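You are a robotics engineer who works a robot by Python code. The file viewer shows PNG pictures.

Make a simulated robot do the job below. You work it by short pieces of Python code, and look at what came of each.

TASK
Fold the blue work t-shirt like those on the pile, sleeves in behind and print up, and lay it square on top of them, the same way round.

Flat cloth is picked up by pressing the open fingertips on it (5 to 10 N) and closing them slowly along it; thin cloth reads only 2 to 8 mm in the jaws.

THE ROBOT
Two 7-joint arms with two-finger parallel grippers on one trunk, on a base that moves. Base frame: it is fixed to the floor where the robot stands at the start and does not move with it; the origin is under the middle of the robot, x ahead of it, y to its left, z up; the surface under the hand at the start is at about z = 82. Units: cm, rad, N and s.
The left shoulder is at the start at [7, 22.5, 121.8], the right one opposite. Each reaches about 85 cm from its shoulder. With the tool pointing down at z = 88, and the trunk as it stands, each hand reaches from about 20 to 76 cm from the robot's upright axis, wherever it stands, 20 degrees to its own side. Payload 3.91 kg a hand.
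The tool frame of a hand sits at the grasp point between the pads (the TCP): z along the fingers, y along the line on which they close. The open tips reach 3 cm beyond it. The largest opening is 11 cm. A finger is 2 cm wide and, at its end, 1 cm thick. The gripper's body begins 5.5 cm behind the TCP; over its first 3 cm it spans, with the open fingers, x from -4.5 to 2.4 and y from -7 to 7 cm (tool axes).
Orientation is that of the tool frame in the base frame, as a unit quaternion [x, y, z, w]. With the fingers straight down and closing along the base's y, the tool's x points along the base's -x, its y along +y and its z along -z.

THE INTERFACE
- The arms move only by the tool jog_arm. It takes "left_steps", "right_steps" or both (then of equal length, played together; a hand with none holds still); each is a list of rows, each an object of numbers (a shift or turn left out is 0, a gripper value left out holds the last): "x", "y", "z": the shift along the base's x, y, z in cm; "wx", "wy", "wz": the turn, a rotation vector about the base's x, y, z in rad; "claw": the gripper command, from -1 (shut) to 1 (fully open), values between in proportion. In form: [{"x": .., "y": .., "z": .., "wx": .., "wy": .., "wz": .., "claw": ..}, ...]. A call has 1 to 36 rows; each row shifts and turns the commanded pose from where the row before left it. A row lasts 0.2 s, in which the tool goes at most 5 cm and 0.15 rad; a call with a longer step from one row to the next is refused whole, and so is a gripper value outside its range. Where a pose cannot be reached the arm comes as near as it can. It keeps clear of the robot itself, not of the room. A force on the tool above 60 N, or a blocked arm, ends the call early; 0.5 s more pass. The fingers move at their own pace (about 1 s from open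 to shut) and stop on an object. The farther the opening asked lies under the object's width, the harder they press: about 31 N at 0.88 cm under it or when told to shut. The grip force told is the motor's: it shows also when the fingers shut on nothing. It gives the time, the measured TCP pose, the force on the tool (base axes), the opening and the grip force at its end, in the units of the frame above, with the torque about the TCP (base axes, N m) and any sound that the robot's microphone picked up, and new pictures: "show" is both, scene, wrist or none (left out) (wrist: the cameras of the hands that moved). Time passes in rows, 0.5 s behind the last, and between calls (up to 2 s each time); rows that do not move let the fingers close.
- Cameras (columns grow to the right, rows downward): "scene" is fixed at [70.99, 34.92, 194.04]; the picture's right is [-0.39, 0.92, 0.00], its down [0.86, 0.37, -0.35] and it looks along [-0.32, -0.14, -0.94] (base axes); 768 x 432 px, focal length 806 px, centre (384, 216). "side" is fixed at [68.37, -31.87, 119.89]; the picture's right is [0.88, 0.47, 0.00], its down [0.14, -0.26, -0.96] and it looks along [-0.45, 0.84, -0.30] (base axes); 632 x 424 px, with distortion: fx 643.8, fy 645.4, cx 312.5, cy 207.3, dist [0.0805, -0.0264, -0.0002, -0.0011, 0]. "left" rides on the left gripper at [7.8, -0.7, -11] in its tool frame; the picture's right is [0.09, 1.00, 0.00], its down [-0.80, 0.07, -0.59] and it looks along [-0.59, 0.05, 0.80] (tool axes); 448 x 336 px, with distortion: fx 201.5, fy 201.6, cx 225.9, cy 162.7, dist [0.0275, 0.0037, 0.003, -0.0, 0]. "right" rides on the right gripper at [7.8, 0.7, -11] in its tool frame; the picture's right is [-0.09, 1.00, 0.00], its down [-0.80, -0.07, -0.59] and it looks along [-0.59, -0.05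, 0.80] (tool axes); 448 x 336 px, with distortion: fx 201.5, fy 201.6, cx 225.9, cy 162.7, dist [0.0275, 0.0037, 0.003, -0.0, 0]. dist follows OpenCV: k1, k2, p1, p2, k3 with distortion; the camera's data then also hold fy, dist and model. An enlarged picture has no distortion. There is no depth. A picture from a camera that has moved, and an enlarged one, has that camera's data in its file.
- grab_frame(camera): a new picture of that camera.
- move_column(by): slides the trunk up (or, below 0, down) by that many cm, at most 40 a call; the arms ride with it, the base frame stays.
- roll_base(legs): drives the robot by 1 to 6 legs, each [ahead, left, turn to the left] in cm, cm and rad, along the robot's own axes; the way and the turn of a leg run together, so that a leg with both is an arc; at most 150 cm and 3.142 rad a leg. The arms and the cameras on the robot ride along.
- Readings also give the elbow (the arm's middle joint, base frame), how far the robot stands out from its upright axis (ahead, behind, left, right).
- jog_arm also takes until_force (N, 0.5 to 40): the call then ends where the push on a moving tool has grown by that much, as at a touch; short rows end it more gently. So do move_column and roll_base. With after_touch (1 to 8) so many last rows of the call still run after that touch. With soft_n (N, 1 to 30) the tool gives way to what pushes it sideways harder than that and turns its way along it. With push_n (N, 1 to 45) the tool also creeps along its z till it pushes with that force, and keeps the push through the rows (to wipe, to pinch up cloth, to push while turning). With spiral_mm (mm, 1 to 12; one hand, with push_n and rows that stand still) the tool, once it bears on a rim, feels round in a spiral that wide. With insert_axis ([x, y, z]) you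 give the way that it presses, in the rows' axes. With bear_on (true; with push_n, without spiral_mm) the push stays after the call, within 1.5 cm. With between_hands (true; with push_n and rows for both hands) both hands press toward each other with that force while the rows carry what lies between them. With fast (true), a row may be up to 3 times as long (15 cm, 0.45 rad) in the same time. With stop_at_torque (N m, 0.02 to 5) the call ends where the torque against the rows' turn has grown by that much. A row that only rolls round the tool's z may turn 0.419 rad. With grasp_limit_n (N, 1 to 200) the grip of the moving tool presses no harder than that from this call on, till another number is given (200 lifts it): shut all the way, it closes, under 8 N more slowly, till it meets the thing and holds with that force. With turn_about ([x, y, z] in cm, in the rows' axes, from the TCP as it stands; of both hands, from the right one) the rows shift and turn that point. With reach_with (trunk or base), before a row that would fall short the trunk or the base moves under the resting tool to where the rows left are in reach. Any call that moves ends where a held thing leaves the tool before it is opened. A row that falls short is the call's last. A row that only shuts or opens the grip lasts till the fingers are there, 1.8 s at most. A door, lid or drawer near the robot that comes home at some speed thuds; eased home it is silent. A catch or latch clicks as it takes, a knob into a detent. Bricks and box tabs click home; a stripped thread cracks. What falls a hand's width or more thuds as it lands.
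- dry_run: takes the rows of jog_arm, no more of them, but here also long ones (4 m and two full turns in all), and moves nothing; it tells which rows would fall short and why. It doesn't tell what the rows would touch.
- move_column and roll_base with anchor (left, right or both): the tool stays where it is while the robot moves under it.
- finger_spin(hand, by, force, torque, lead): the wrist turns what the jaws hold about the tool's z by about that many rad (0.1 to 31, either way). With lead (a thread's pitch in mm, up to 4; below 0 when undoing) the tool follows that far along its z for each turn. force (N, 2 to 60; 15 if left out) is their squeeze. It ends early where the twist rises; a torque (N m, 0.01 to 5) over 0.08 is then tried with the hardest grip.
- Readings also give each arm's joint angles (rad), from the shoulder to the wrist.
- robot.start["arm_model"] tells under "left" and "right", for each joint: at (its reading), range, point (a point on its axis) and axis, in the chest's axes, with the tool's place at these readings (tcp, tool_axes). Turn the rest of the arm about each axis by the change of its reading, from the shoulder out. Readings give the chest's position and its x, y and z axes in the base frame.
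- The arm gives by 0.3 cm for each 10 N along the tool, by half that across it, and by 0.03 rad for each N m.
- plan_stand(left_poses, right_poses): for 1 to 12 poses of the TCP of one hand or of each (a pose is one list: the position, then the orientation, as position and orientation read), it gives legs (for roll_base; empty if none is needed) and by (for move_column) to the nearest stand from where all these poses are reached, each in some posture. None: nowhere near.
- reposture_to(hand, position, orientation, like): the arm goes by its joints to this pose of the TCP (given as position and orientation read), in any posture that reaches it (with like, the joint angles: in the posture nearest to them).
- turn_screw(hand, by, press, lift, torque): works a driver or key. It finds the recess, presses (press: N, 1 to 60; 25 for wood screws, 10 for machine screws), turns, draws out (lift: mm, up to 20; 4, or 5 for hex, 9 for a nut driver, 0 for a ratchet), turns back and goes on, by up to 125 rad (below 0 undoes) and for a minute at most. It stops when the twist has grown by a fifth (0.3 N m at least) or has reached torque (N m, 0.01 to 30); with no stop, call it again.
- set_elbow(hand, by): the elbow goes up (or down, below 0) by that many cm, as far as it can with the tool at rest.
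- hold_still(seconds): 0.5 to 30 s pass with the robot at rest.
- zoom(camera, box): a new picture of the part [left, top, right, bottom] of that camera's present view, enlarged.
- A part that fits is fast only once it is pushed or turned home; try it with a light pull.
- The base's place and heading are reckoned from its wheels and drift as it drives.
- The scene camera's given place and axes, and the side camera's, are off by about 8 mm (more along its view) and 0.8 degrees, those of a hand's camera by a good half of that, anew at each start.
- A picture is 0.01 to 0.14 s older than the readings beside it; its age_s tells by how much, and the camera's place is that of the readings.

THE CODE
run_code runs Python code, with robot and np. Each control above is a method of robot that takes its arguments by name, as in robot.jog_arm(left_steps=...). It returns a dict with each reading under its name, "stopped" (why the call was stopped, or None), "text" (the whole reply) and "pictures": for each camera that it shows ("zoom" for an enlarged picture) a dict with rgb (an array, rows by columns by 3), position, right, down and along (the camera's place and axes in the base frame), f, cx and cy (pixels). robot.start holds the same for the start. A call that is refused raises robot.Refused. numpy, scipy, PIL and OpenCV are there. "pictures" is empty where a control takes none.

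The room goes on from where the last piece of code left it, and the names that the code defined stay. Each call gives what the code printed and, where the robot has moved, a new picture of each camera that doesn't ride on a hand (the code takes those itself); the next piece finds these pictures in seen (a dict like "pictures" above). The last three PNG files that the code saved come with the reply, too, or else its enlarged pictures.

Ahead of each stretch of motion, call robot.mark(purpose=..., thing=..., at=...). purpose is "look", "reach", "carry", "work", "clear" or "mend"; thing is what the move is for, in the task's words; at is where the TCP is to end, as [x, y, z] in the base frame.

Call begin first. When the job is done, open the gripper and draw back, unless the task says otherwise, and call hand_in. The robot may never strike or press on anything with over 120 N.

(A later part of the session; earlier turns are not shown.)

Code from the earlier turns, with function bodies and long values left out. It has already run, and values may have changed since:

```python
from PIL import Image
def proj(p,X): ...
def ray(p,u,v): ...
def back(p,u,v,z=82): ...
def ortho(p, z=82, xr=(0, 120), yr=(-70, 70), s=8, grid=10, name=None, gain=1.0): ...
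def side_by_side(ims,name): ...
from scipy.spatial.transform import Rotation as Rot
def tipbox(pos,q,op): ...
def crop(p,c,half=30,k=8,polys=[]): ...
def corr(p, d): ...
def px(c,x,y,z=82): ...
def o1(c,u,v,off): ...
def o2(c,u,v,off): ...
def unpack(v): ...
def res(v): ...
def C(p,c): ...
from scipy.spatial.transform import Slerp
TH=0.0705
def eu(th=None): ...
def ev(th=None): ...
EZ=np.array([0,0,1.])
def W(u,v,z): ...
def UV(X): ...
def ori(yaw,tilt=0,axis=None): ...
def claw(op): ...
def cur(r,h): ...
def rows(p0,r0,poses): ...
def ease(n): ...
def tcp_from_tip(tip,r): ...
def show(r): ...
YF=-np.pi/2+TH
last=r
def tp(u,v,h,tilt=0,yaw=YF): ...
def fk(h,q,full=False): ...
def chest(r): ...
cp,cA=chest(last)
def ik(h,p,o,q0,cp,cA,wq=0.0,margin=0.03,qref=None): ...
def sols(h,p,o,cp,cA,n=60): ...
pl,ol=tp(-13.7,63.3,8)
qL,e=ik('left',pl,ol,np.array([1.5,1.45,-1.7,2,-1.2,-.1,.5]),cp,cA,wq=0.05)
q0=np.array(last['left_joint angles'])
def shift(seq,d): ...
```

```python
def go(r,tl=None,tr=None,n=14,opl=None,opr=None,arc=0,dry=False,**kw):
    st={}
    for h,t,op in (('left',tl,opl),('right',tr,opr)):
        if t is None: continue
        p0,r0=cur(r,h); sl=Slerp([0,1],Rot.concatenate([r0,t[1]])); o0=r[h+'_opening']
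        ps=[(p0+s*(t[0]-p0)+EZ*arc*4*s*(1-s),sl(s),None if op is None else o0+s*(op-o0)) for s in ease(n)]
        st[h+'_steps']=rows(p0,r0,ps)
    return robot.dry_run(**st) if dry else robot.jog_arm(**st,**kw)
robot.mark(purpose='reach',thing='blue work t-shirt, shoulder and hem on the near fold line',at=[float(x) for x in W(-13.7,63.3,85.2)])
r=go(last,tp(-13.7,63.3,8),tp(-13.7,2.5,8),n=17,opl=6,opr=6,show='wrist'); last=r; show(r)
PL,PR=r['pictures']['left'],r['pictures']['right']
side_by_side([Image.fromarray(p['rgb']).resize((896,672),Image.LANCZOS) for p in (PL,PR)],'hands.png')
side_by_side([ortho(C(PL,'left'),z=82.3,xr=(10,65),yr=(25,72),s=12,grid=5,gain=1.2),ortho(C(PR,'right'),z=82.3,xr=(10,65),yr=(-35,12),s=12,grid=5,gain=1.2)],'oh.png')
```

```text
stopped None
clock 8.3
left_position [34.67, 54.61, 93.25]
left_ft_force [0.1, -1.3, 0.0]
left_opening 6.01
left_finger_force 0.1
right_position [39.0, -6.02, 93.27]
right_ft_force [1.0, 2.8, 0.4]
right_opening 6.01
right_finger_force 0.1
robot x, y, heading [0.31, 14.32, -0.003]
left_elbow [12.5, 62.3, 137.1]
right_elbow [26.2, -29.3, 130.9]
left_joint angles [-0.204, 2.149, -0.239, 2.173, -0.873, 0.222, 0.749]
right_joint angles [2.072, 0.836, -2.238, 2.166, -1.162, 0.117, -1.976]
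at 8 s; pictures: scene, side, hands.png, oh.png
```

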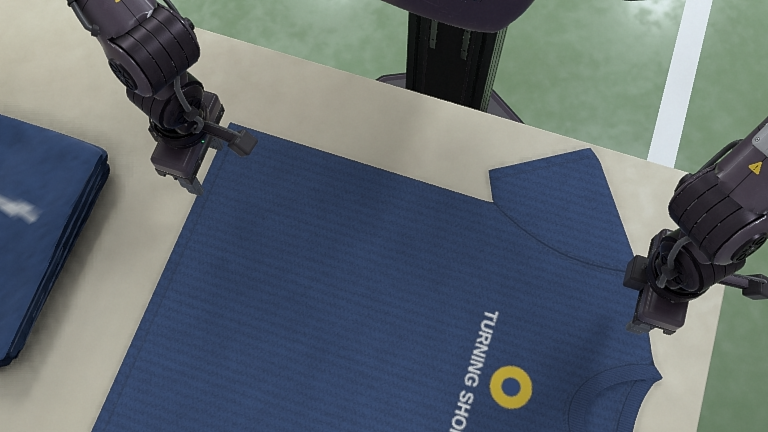

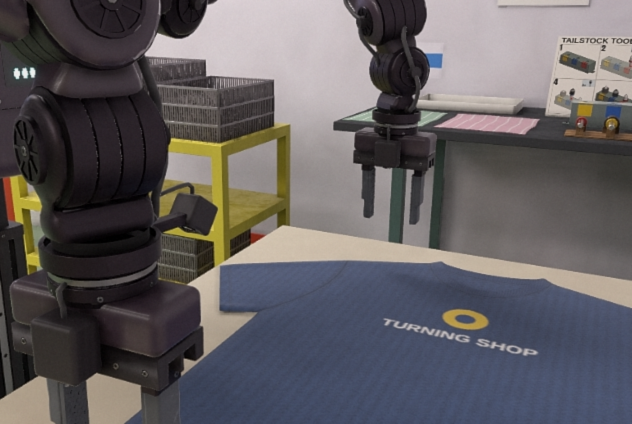

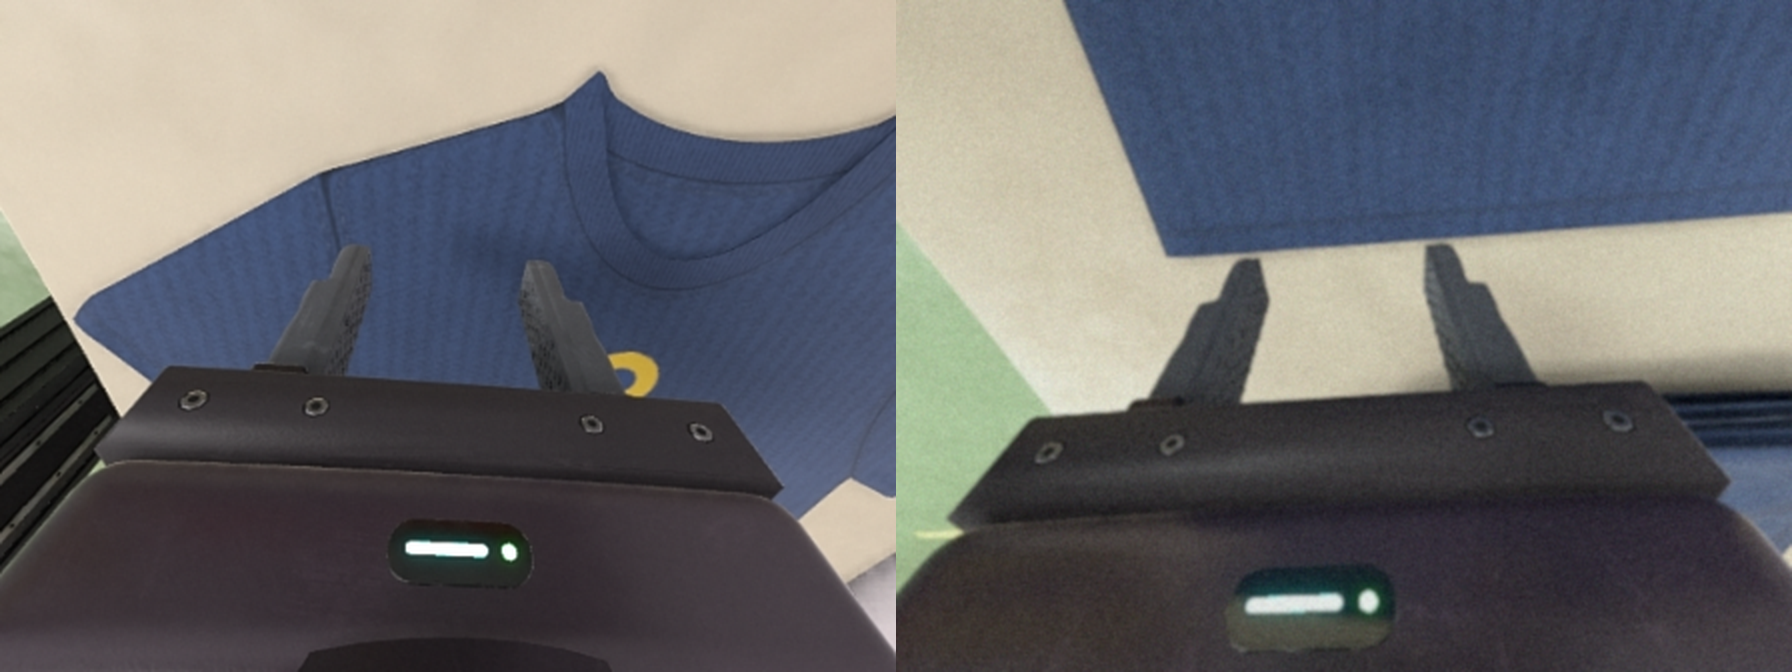

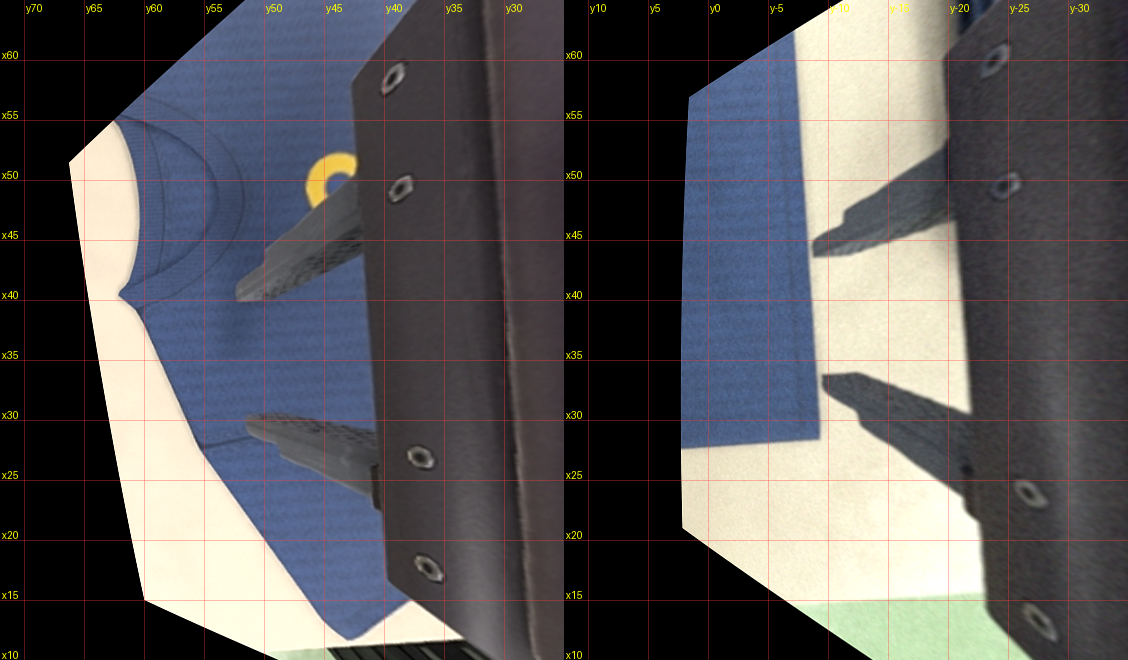

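```python
a=robot.zoom(camera='left',box=[250,20,400,150])
b=robot.zoom(camera='side',box=[205,250,305,325])
c=robot.zoom(camera='right',box=[110,85,210,160])
```

```text
at 8 s; pictures: 028_zoom.png, 029_zoom.png, 030_zoom.png
```

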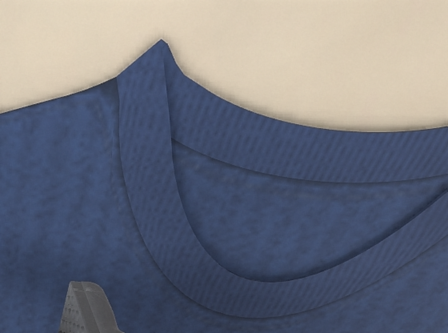

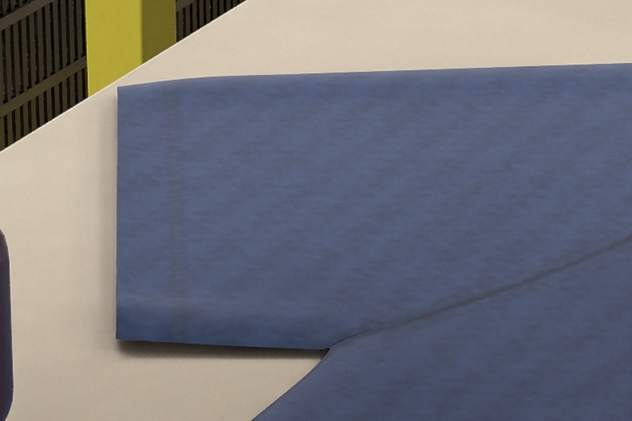

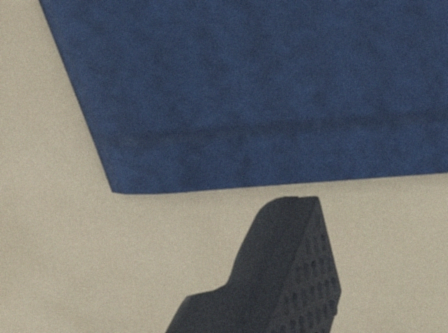

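```python
r=go(last,tp(-13.7,63.3,1.0),tp(-13.7,2.7,1.0),n=6); show(r)
r=robot.jog_arm(left_steps=[{}]*6,right_steps=[{}]*6,push_n=8,show='wrist'); last=r; print(r['text'])
def hands(r,name='hands.png'):
    P_=r['pictures']
    ps=[P_[h] if h in P_ else robot.grab_frame(camera=h)['pictures'][h] for h in ('left','right')]
    side_by_side([Image.fromarray(p['rgb']).resize((896,672),Image.LANCZOS) for p in ps],name); return ps
PL,PR=hands(r)
```

```text
stopped None
clock 9.9
left_position [34.86, 54.7, 86.25]
left_ft_force [0.2, -0.8, -1.7]
left_opening 6.01
left_finger_force 0.1
right_position [39.07, -5.73, 86.15]
right_ft_force [1.3, 0.2, 1.3]
right_opening 6.01
right_finger_force 0.0
robot x, y, heading [0.31, 14.32, -0.003]
left_elbow [15.9, 63.6, 132.8]
right_elbow [28.19, -29.1, 125.6]
left_joint angles [-0.52, 2.058, -0.113, 2.075, -0.784, 0.075, 0.717]
right_joint angles [1.798, 0.827, -2.18, 2.068, -1.108, -0.073, -2.04]
clock: 11.5
left_position: [34.87, 54.68, 85.22]
left_orientation: [0.681, 0.732, 0.001, 0.001]
left_ft_force: [0.2, -0.8, 9.7]
left_mean force: [0.54, -1.08, 3.57]
left_wrist_torque: [0.28, 0.23, 0.16]
left_opening: 6.01
left_finger_force: 0.1
left_joint angles: [-0.583, 2.049, -0.08, 2.056, -0.766, 0.056, 0.712]
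left_elbow: [16.5, 63.6, 132.1]
right_position: [39.1, -5.82, 85.43]
right_orientation: [0.681, 0.733, 0.001, 0.002]
right_ft_force: [0.5, 0.2, 1.2]
right_mean force: [1.48, 0.15, 1.77]
right_wrist_torque: [0.0, 0.02, 0.04]
right_opening: 6.01
right_finger_force: 0.0
right_joint angles: [1.78, 0.82, -2.187, 2.051, -1.094, -0.084, -2.051]
right_elbow: [28.4, -28.9, 125.2]
left joints allow a turn about the tool's z of: [3.84, -2.443]
right joints allow a turn about the tool's z of: [5.061, -1.047]
trunk travel left (down, up): [-71.3, 22.7]
robot x, y, heading: [0.3, 14.32, -0.003]
stands out: [45.0, 26.0, 57.0, 51.0]
chest position: [0.43, 14.53, 121.8]
chest axes: [[1.0, -0.004, -0.0024], [0.004, 1.0, -0.0001], [0.0024, 0.0001, 1.0]]
at 12 s; pictures: scene, side, hands.png
```

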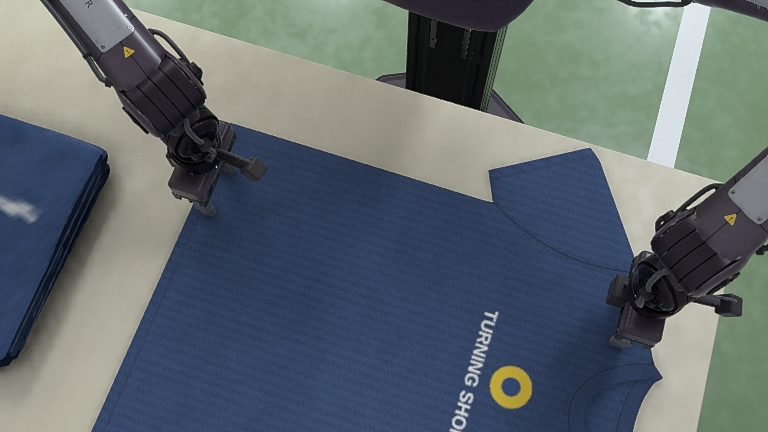

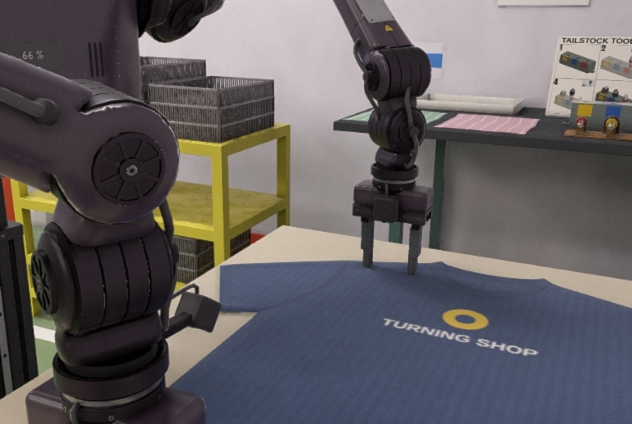

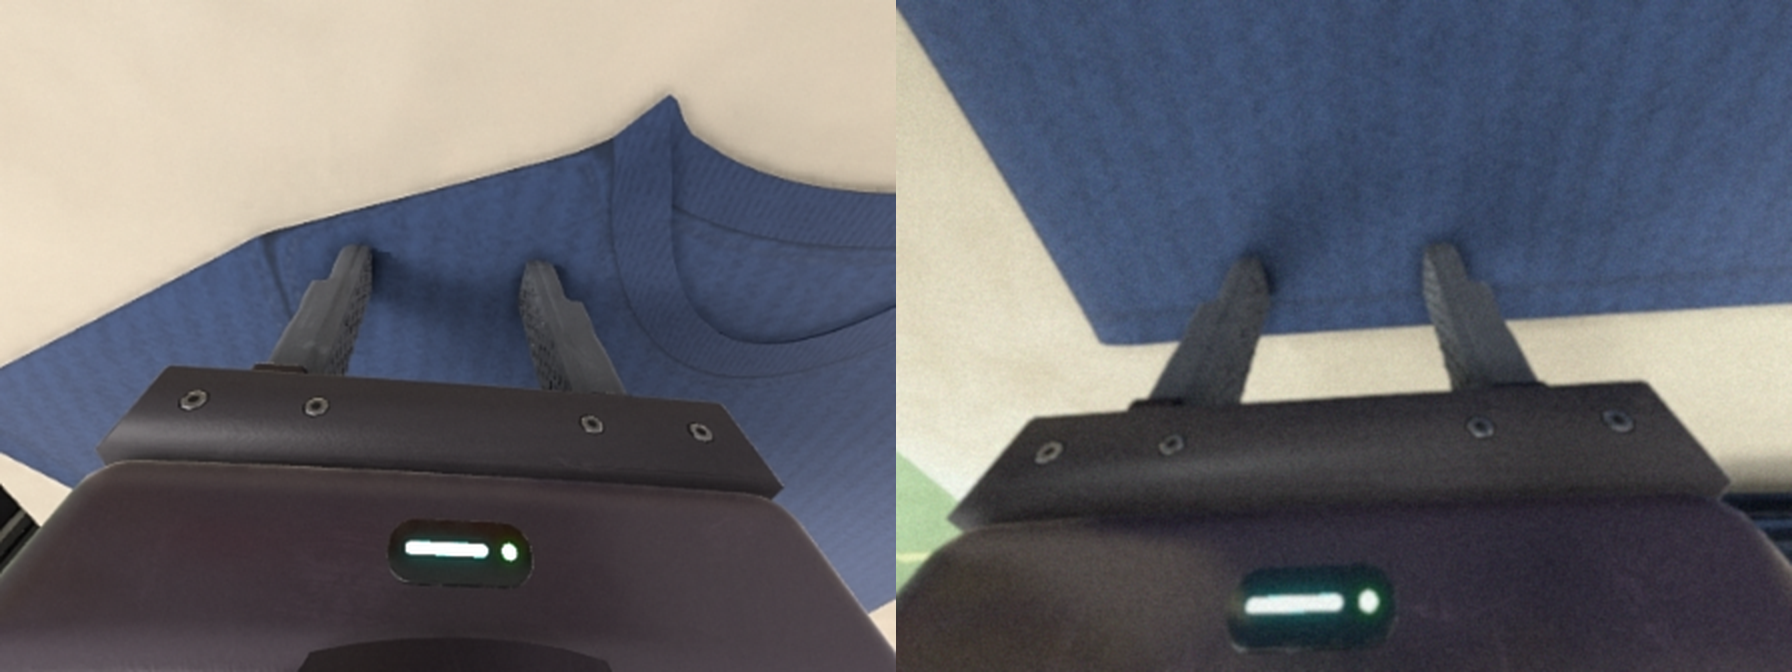

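```python
r=robot.jog_arm(right_steps=[{}]*5,push_n=9); last=r; show(r); print(r.get('right_mean force'))
def pinch(op0,dirv,n=11,push=8,shift=None,hs=('left','right')):
    shift=(op0-0.4)/2 if shift is None else shift
    rs=[]
    for i in range(1,n+1):
        d=dirv*shift/n; rs.append(dict(x=float(d[0]),y=float(d[1]),claw=claw(op0*(1-i/n))))
    rs+=[dict(claw=-1.0)]*3
    return robot.jog_arm(**{h+'_steps':rs for h in hs},push_n=push,show='wrist')
if r['right_ft_force'][2]>6:
    robot.mark(purpose='work',thing='blue work t-shirt: pinch up the near fold line',at=[float(x) for x in W(-10.9,63.3,85.2)])
    r=pinch(6,eu()); last=r; show(r); PL,PR=hands(r)
```

```text
stopped None
clock 12.7
left_position [34.86, 54.68, 85.22]
left_ft_force [0.4, -0.8, 8.9]
left_opening 6.01
left_finger_force 0.1
right_position [39.08, -5.82, 85.25]
right_ft_force [0.6, -0.9, 10.1]
right_opening 6.01
right_finger_force 0.0
robot x, y, heading [0.31, 14.32, -0.003]
left_elbow [16.6, 63.6, 132.1]
right_elbow [28.4, -28.9, 125.1]
left_joint angles [-0.586, 2.051, -0.077, 2.054, -0.766, 0.056, 0.714]
right_joint angles [1.773, 0.819, -2.187, 2.046, -1.089, -0.086, -2.054]
[0.88, -0.18, 6.18]
stopped None
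clock 15.7
left_position [37.51, 54.86, 85.24]
left_ft_force [-1.5, -0.9, 7.0]
left_opening 0.69
left_finger_force 3.6
right_position [41.8, -5.57, 85.27]
right_ft_force [-1.1, 0.2, 9.3]
right_opening 0.4
right_finger_force 30.6
robot x, y, heading [0.3, 14.32, -0.003]
left_elbow [18.6, 62.9, 132.0]
right_elbow [29.4, -27.9, 125.0]
left_joint angles [-0.702, 2.093, 0.04, 1.97, -0.761, 0.113, 0.723]
right_joint angles [1.763, 0.773, -2.168, 1.948, -1.087, -0.038, -2.091]
at 16 s; pictures: scene, side, hands.png
```

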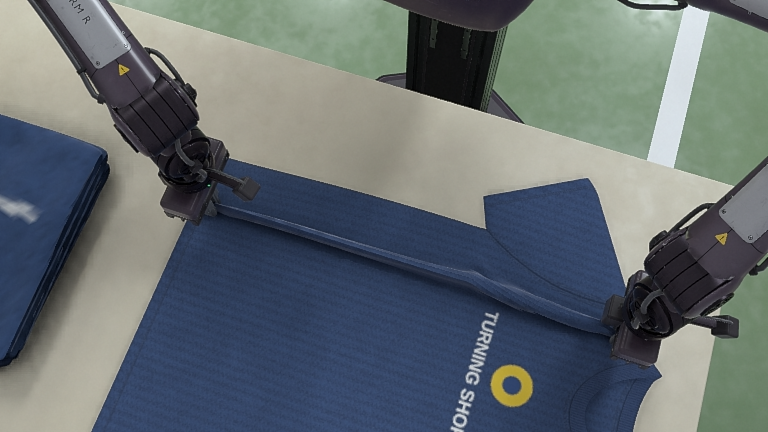

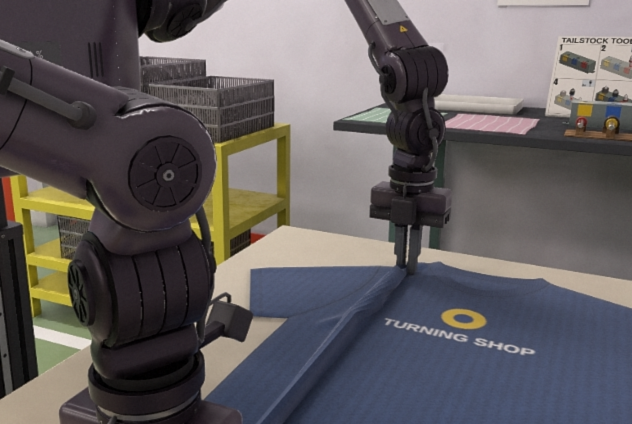

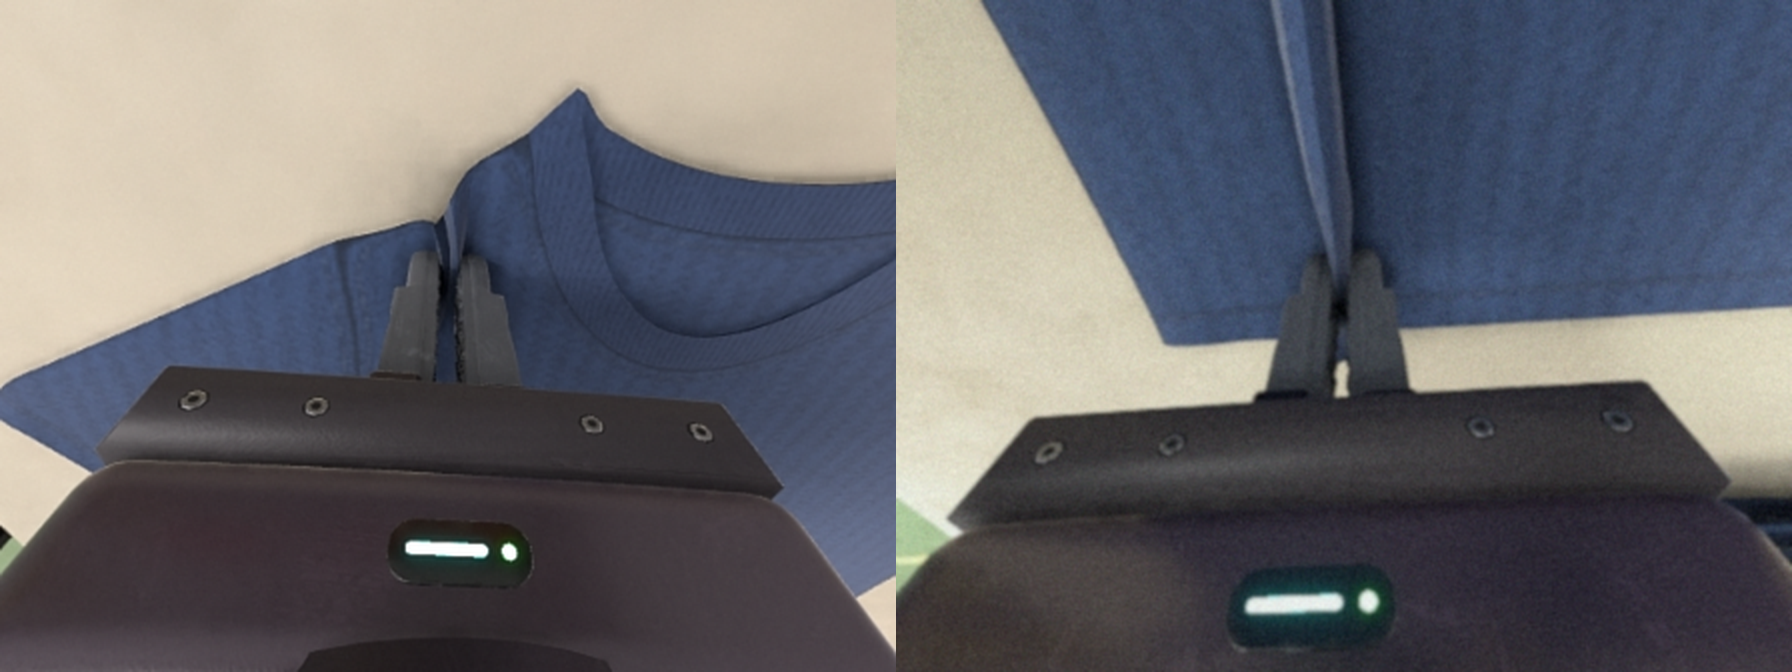

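```python
r=robot.hold_still(seconds=0.5); last=r; show(r)
def tips(r,h):
    p,o=cur(r,h); return p+o.apply([0,0,3])
def path(r,fn,n,hs=('left','right'),ss=None):
    st={}
    for h in hs:
        p0,r0=cur(r,h); st[h+'_steps']=rows(p0,r0,[fn(h,s) for s in (ease(n) if ss is None else ss)])
    return st
T0={h:tips(last,h) for h in ('left','right')}; print({h:UV(T0[h]) for h in T0})
SG={'left':1,'right':-1}
H1=23.0
def lift1(h,s):
    o=ori(YF,-.35*s); tip=T0[h]+eu()*(H1-1.0)*s+EZ*H1*s+ev()*SG[h]*0.2*min(1,3*s)
    return (tcp_from_tip(tip,o),o)
def lay1(h,s):
    o=ori(YF,-.35-.05*s); tip=T0[h]+eu()*((H1-1.0)*(1-s)-1.5*s)+EZ*(H1*(1-s)+1.0*s)+ev()*SG[h]*0.2
    return (tcp_from_tip(tip,o),o)
st={}
for h in SG:
    p0,r0=cur(last,h); st[h+'_steps']=rows(p0,r0,[lift1(h,s) for s in ease(16)]+[lay1(h,s) for s in ease(18)])
print(robot.dry_run(**st)['text'])
```

```text
stopped None
clock 16.2
left_position [37.51, 54.86, 85.24]
left_ft_force [-1.6, -1.1, 7.3]
left_opening 0.69
left_finger_force 3.4
right_position [41.81, -5.57, 85.27]
right_ft_force [-1.1, 0.1, 9.5]
right_opening 0.4
right_finger_force 30.9
robot x, y, heading [0.31, 14.32, -0.003]
left_elbow [18.6, 62.9, 132.0]
right_elbow [29.4, -27.9, 125.0]
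left_joint angles [-0.702, 2.093, 0.04, 1.97, -0.761, 0.113, 0.723]
right_joint angles [1.763, 0.773, -2.168, 1.948, -1.087, -0.037, -2.091]
{'left': array([-11.02,  63.23]), 'right': array([-10.98,   2.66])}
every row is in reach
at 16 s; pictures: scene, side
```

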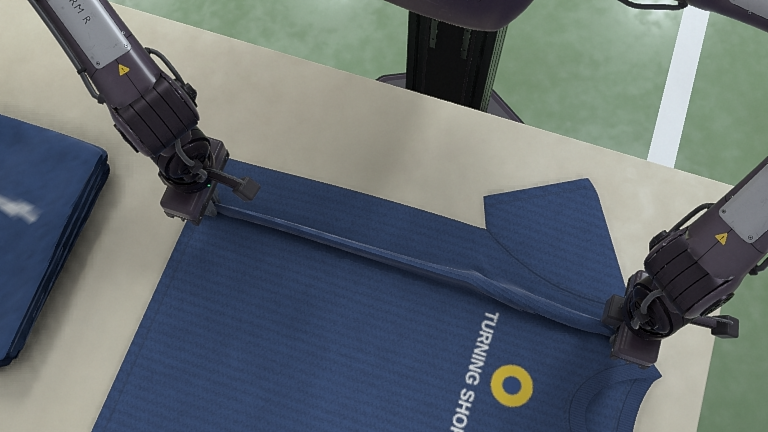

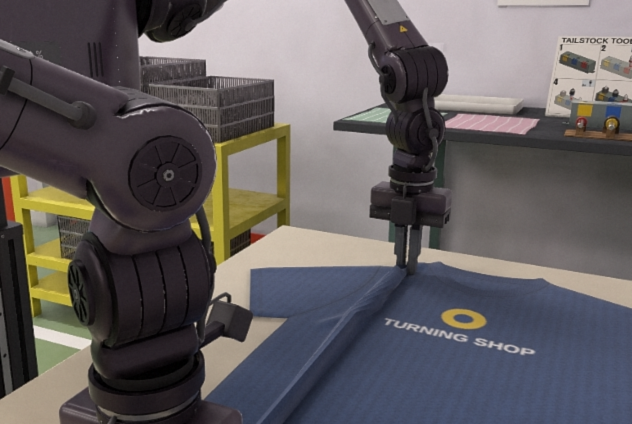

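```python
r=robot.jog_arm(left_steps=[dict(claw=-1.0)]*2,show='wrist'); last=r; print(r['text'])
a=robot.zoom(camera='left',box=[170,80,280,190])
```

```text
clock: 16.7
left_position: [37.51, 54.86, 85.24]
left_orientation: [0.683, 0.73, -0.002, 0.001]
left_ft_force: [-1.6, -1.0, 7.3]
left_mean force: [-1.63, -1.04, 7.38]
left_wrist_torque: [0.02, -0.01, -0.04]
left_opening: 0.69
left_finger_force: 3.9
left_joint angles: [-0.702, 2.093, 0.04, 1.97, -0.761, 0.113, 0.723]
left_elbow: [18.6, 62.9, 132.0]
right_position: [41.81, -5.57, 85.27]
right_orientation: [0.682, 0.731, 0.001, 0.0]
right_ft_force: [-1.2, 0.1, 9.5]
right_mean force: [-1.13, 0.11, 9.51]
right_wrist_torque: [-0.26, 0.25, -0.13]
right_opening: 0.4
right_finger_force: 31.1
right_joint angles: [1.763, 0.773, -2.168, 1.948, -1.087, -0.037, -2.091]
right_elbow: [29.4, -27.9, 125.0]
left joints allow a turn about the tool's z of: [4.014, -2.443]
trunk travel left (down, up): [-71.3, 22.7]
robot x, y, heading: [0.31, 14.32, -0.003]
stands out: [48.0, 26.0, 56.0, 50.0]
chest position: [0.35, 14.54, 121.79]
chest axes: [[1.0, -0.0042, -0.0017], [0.0042, 1.0, -0.0002], [0.0017, 0.0002, 1.0]]
at 17 s; pictures: scene, side, 041_zoom.png
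```

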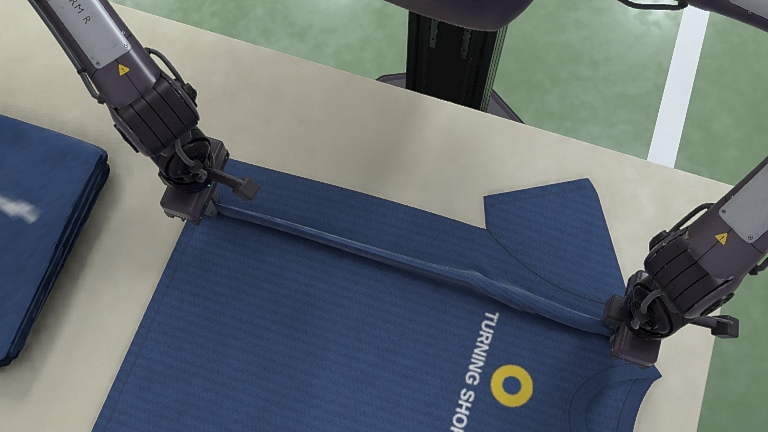

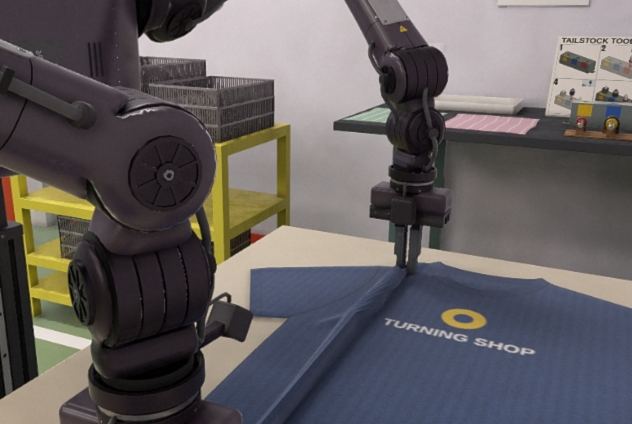

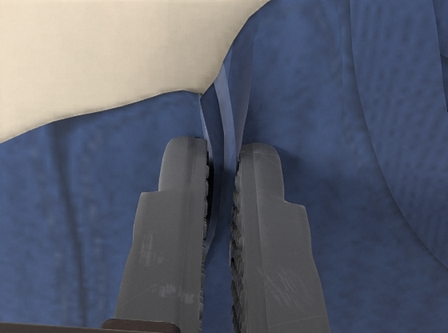

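```python
robot.mark(purpose='mend',thing='left grip on the t-shirt shoulder',at=last['left_position'])
r=robot.jog_arm(left_steps=[dict(claw=claw(1.2)),dict(claw=-1.0),{},{}],show='wrist'); last=r; show(r)
a=robot.zoom(camera='left',box=[170,80,280,190])
```

```text
stopped None
clock 19.5
left_position [37.52, 54.88, 85.31]
left_ft_force [-0.2, -0.4, 1.1]
left_opening 0.49
left_finger_force 30.9
right_position [41.85, -5.53, 85.27]
right_ft_force [-1.3, 0.2, 9.8]
right_opening 0.4
right_finger_force 30.8
robot x, y, heading [0.31, 14.32, -0.003]
left_elbow [18.4, 63.0, 132.0]
right_elbow [29.4, -27.9, 125.0]
left_joint angles [-0.691, 2.089, 0.035, 1.972, -0.764, 0.119, 0.717]
right_joint angles [1.765, 0.773, -2.168, 1.95, -1.089, -0.038, -2.091]
at 20 s; pictures: scene, side, 044_zoom.png
```

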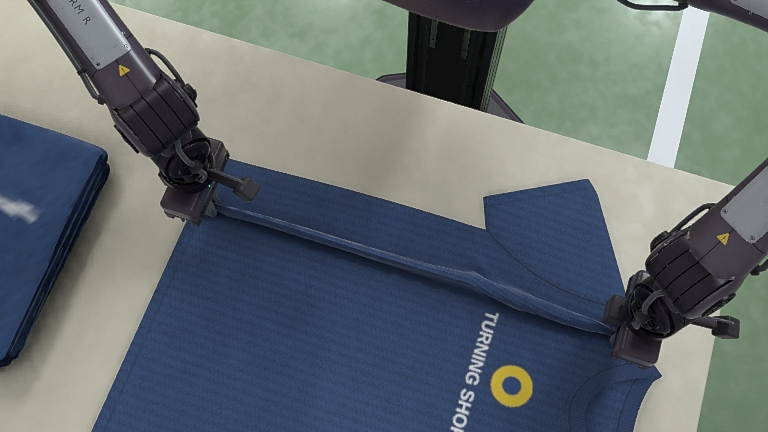

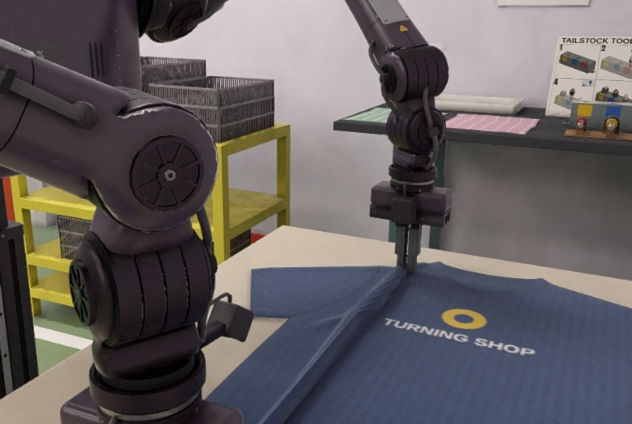

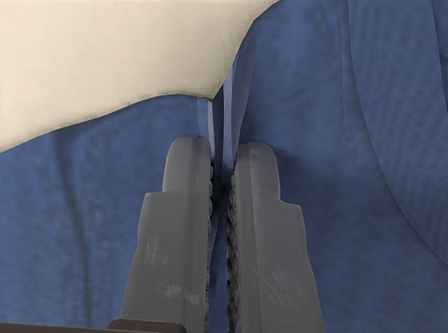

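```python
robot.mark(purpose='work',thing='blue work t-shirt: fold the near side and sleeve under',at=[float(x) for x in lay1('left',1)[0]])
r=robot.jog_arm(**path(last,lift1,20),show='wrist'); last=r; show(r); PL,PR=hands(r)
```

```text
stopped None
clock 24.0
left_position [58.43, 56.6, 107.6]
left_ft_force [1.1, -3.4, -1.1]
left_opening 0.46
left_finger_force 31.3
right_position [62.8, -4.26, 107.79]
right_ft_force [1.3, 1.6, -0.1]
right_opening 0.4
right_finger_force 31.1
robot x, y, heading [0.31, 14.32, -0.003]
left_elbow [20.1, 57.9, 139.1]
right_elbow [30.4, -22.7, 133.7]
left_joint angles [-0.548, 2.347, 0.307, 1.569, -0.843, 0.422, 0.717]
right_joint angles [2.073, 0.567, -1.997, 1.445, -1.22, 0.188, -2.332]
at 24 s; pictures: scene, side, hands.png
```

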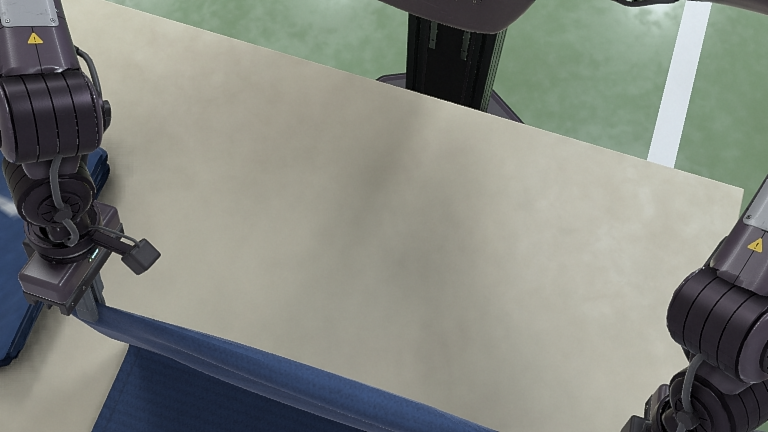

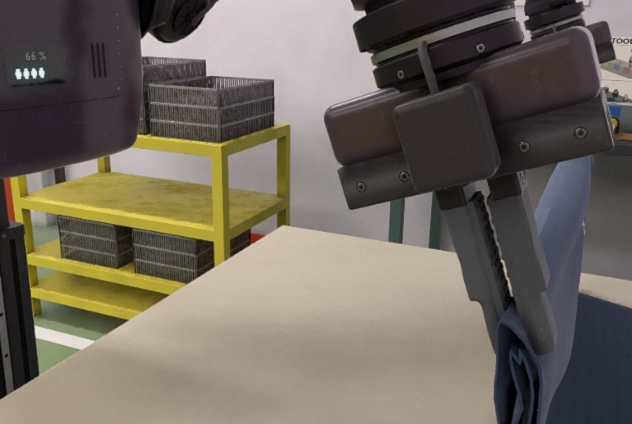

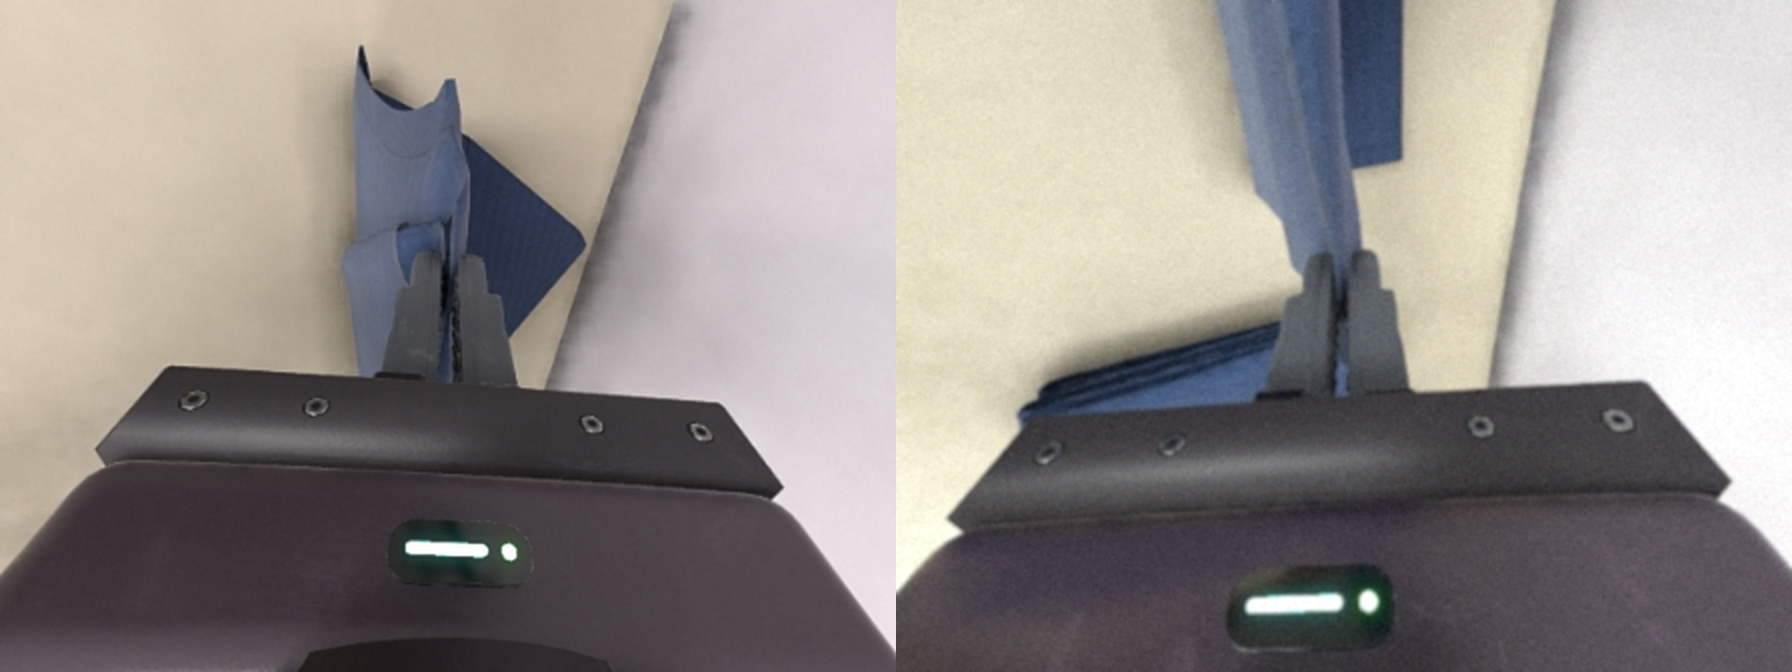

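```python
a=robot.zoom(camera='left',box=[130,10,330,190])
b=robot.zoom(camera='side',box=[450,280,632,424])
c=robot.zoom(camera='right',box=[120,0,300,160])
print(a['pictures']['zoom']['position'])
Ptop1=(PL,PR)
```

```text
[ 53.53  64.11 117.63]
at 25 s; pictures: 048_zoom.png, 049_zoom.png, 050_zoom.png
```

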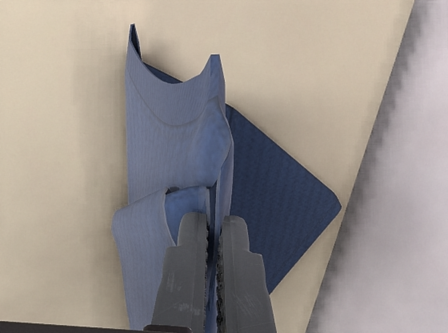

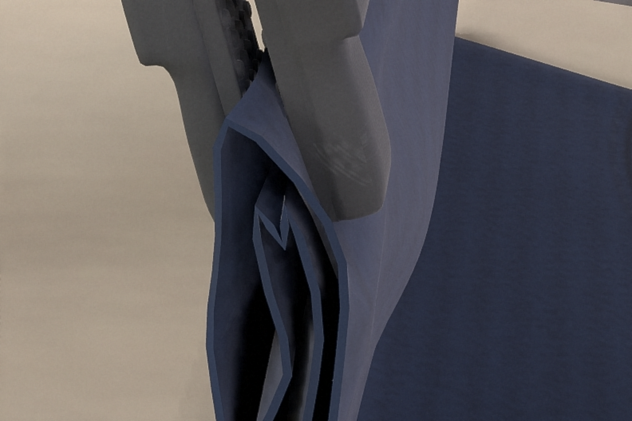

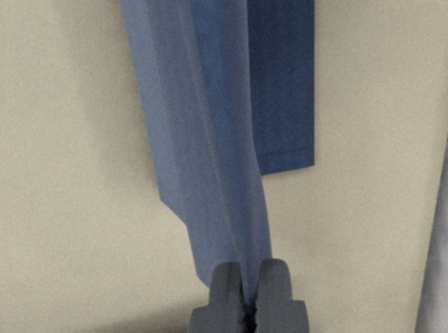

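```python
pa=C(a['pictures']['zoom'],'left')
for uv in [(113,213),(129,320),(135,24),(215,55),(341,207),(228,104)]:
    print(uv,[np.r_[UV(back(pa,*uv,z)),z] for z in (82.4,86,92,100)])
print({h:np.r_[UV(tips(last,h)),tips(last,h)[2]] for h in SG})
pc=C(c['pictures']['zoom'],'right')
for uv in [(160,200),(125,20),(314,164),(262,175)]:
    print(uv,[np.r_[UV(back(pc,*uv,z)),z] for z in (82.4,86,92,97)])
```

```text
(113, 213) [array([ 9.38, 54.12, 82.4 ]), array([ 8.98, 55.89, 86.  ]), array([ 8.32, 58.84, 92.  ]), array([  7.43,  62.76, 100.  ])]
(129, 320) [array([10.46, 39.54, 82.4 ]), array([ 9.95, 42.79, 86.  ]), array([ 9.1, 48.2, 92. ]), array([  7.97,  55.41, 100.  ])]
(135, 24) [array([11.98, 70.06, 82.4 ]), array([11.32, 70.21, 86.  ]), array([10.21, 70.46, 92.  ]), array([  8.74,  70.79, 100.  ])]
(215, 55) [array([18.83, 68.43, 82.4 ]), array([17.47, 68.74, 86.  ]), array([15.21, 69.27, 92.  ]), array([ 12.19,  69.97, 100.  ])]
(341, 207) [array([37.66, 52.93, 82.4 ]), array([34.39, 54.82, 86.  ]), array([28.94, 57.96, 92.  ]), array([ 21.68,  62.16, 100.  ])]
(228, 104) [array([20.55, 64.56, 82.4 ]), array([19.01, 65.27, 86.  ]), array([16.46, 66.45, 92.  ]), array([ 13.06,  68.02, 100.  ])]
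{'left': array([ 11.01,  63.53, 104.78]), 'right': array([ 11.07,   2.5 , 104.97])}
(160, 200) [array([10.66, -0.75, 82.4 ]), array([10.33,  0.32, 86.  ]), array([ 9.77,  2.12, 92.  ]), array([ 9.3 ,  3.61, 97.  ])]
(125, 20) [array([10.94, 11.04, 82.4 ]), array([10.58, 10.93, 86.  ]), array([ 9.97, 10.73, 92.  ]), array([ 9.47, 10.58, 97.  ])]
(314, 164) [array([24.53, -0.18, 82.4 ]), array([22.79,  0.83, 86.  ]), array([19.9 ,  2.53, 92.  ]), array([17.49,  3.95, 97.  ])]
(262, 175) [array([19.61, -0.29, 82.4 ]), array([18.37,  0.74, 86.  ]), array([16.31,  2.45, 92.  ]), array([14.59,  3.88, 97.  ])]
at 25 s; pictures: none, as the robot has not moved
```

```python
T1={h:tips(last,h) for h in SG}
def lay1(h,s):
    o=ori(YF,-.35-.05*s); tip=T0[h]+eu()*(22-26.5*s)+ev()*SG[h]*0.25
    tip[2]=83.3+(T1[h][2]-83.3)*(1-s)**1.15
    return (tcp_from_tip(tip,o),o)
st=path(last,lay1,26); d=robot.dry_run(**st); print(d['text'])
if 'every row' in d['text']:
    r=robot.jog_arm(**st,show='wrist'); last=r; show(r); PL,PR=hands(r)
```

```text
every row is in reach
stopped None
clock 30.3
left_position [31.89, 54.62, 86.13]
left_ft_force [1.2, -1.4, -0.5]
left_opening 0.46
left_finger_force 31.0
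right_position [36.09, -6.26, 86.05]
right_ft_force [3.3, 0.3, 2.3]
right_opening 0.4
right_finger_force 31.2
robot x, y, heading [0.31, 14.32, -0.003]
left_elbow [8.5, 64.2, 134.4]
right_elbow [21.9, -34.2, 121.8]
left_joint angles [0.005, 2.056, -0.904, 2.334, -0.222, -0.332, 0.436]
right_joint angles [1.653, 1.107, -2.169, 2.375, -0.935, -0.7, -2.142]
at 30 s; pictures: scene, side, hands.png
```

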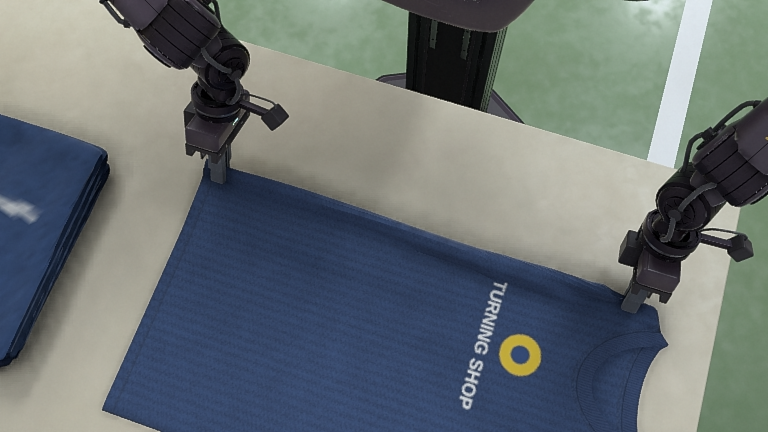

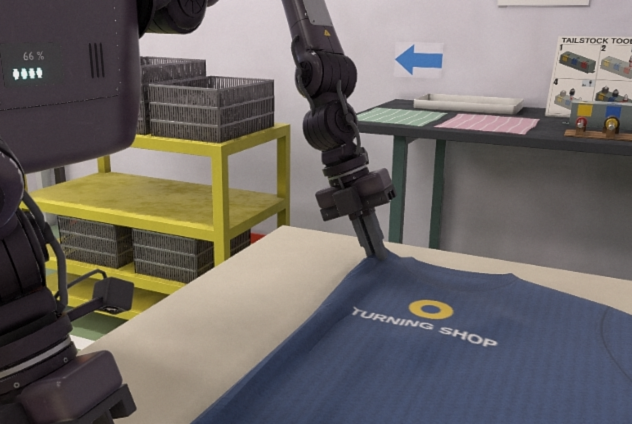

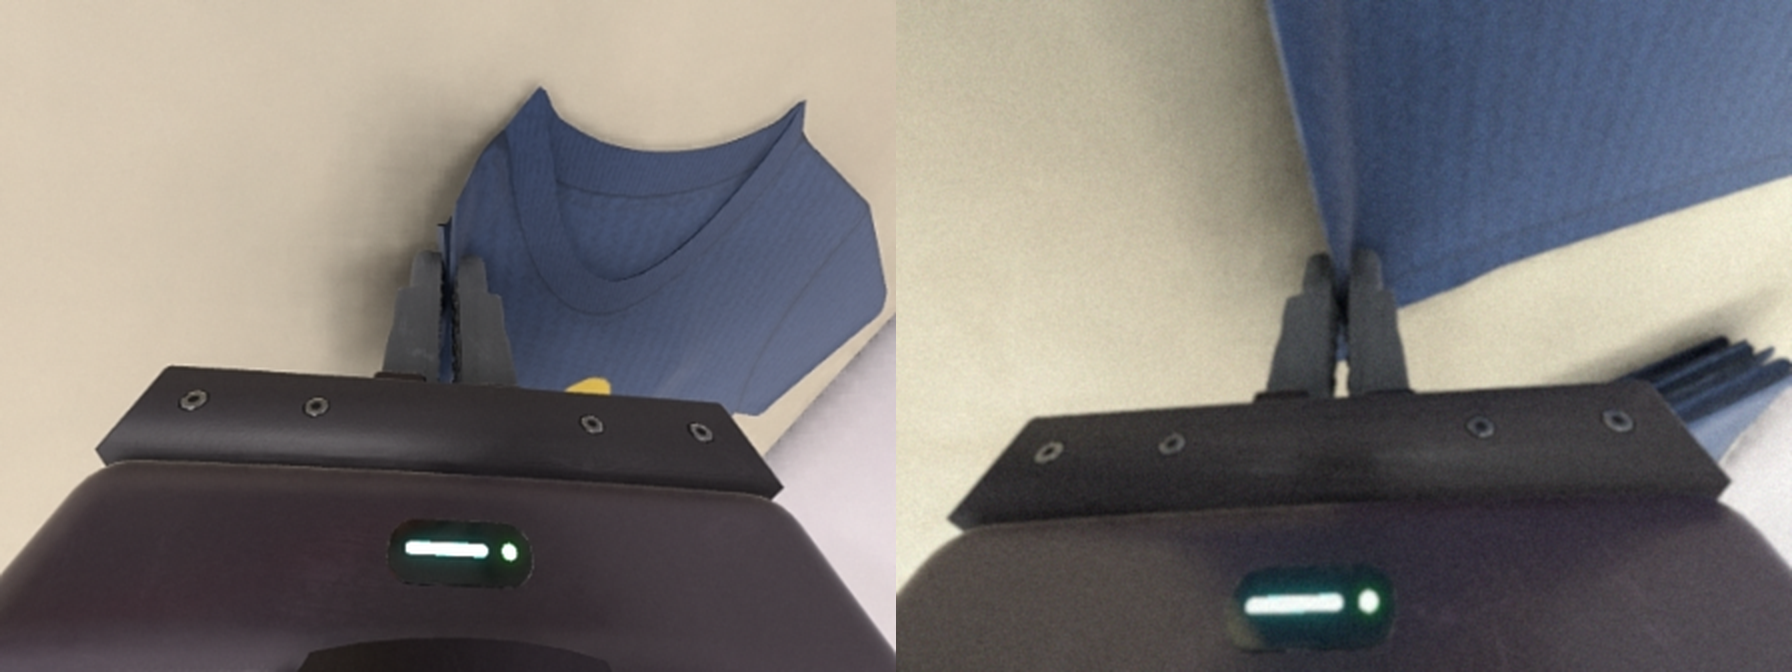

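```python
T2={h:tips(last,h) for h in SG}
def rel(h,tilt0,sgn,T):
    out=[]
    for du,dz,tl,op in [(0.1,0.15,1,1.6),(0.3,0.35,1,3),(0.6,0.5,.95,3.4),(1.2,0.8,.85,3.6),(1.9,1.5,.7,4),(2.4,2.6,.5,4.5),(2.5,4,.3,5),(2.2,5.3,.12,5.5),(1.8,6,0,6)]:
        o=ori(YF,tilt0*tl); out.append((tcp_from_tip(T[h]+eu()*sgn*du+EZ*dz,o),o,op))
    return out
st={h+'_steps':rows(*cur(last,h),rel(h,-.4,-1,T2)) for h in SG}
d=robot.dry_run(**st); print(d['text'])
if 'every row' in d['text']:
    robot.mark(purpose='clear',thing='near folded edge of the t-shirt',at=[float(x) for x in rel('left',-.4,-1,T2)[-1][0]])
    r=robot.jog_arm(**st,show='both'); last=r; show(r); PL,PR=hands(r)
    ortho(C(r['pictures']['scene'],'scene'),z=82.6,xr=(15,85),yr=(-25,70),s=14,grid=5,gain=1.4,name='o_scene.png')
```

```text
every row is in reach
stopped None
clock 32.6
left_position [31.22, 54.7, 92.32]
left_ft_force [-0.3, 0.0, -0.7]
left_opening 5.94
left_finger_force 0.0
right_position [35.48, -6.24, 92.29]
right_ft_force [1.2, 1.0, 0.5]
right_opening 6.01
right_finger_force 0.0
robot x, y, heading [0.31, 14.32, -0.003]
left_elbow [10.5, 62.2, 137.9]
right_elbow [24.7, -32.0, 125.8]
left_joint angles [-0.084, 2.171, -0.428, 2.267, -0.803, 0.162, 0.73]
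right_joint angles [1.833, 0.981, -1.988, 2.271, -1.326, -0.023, -1.955]
at 33 s; pictures: scene, side, hands.png, o_scene.png
```

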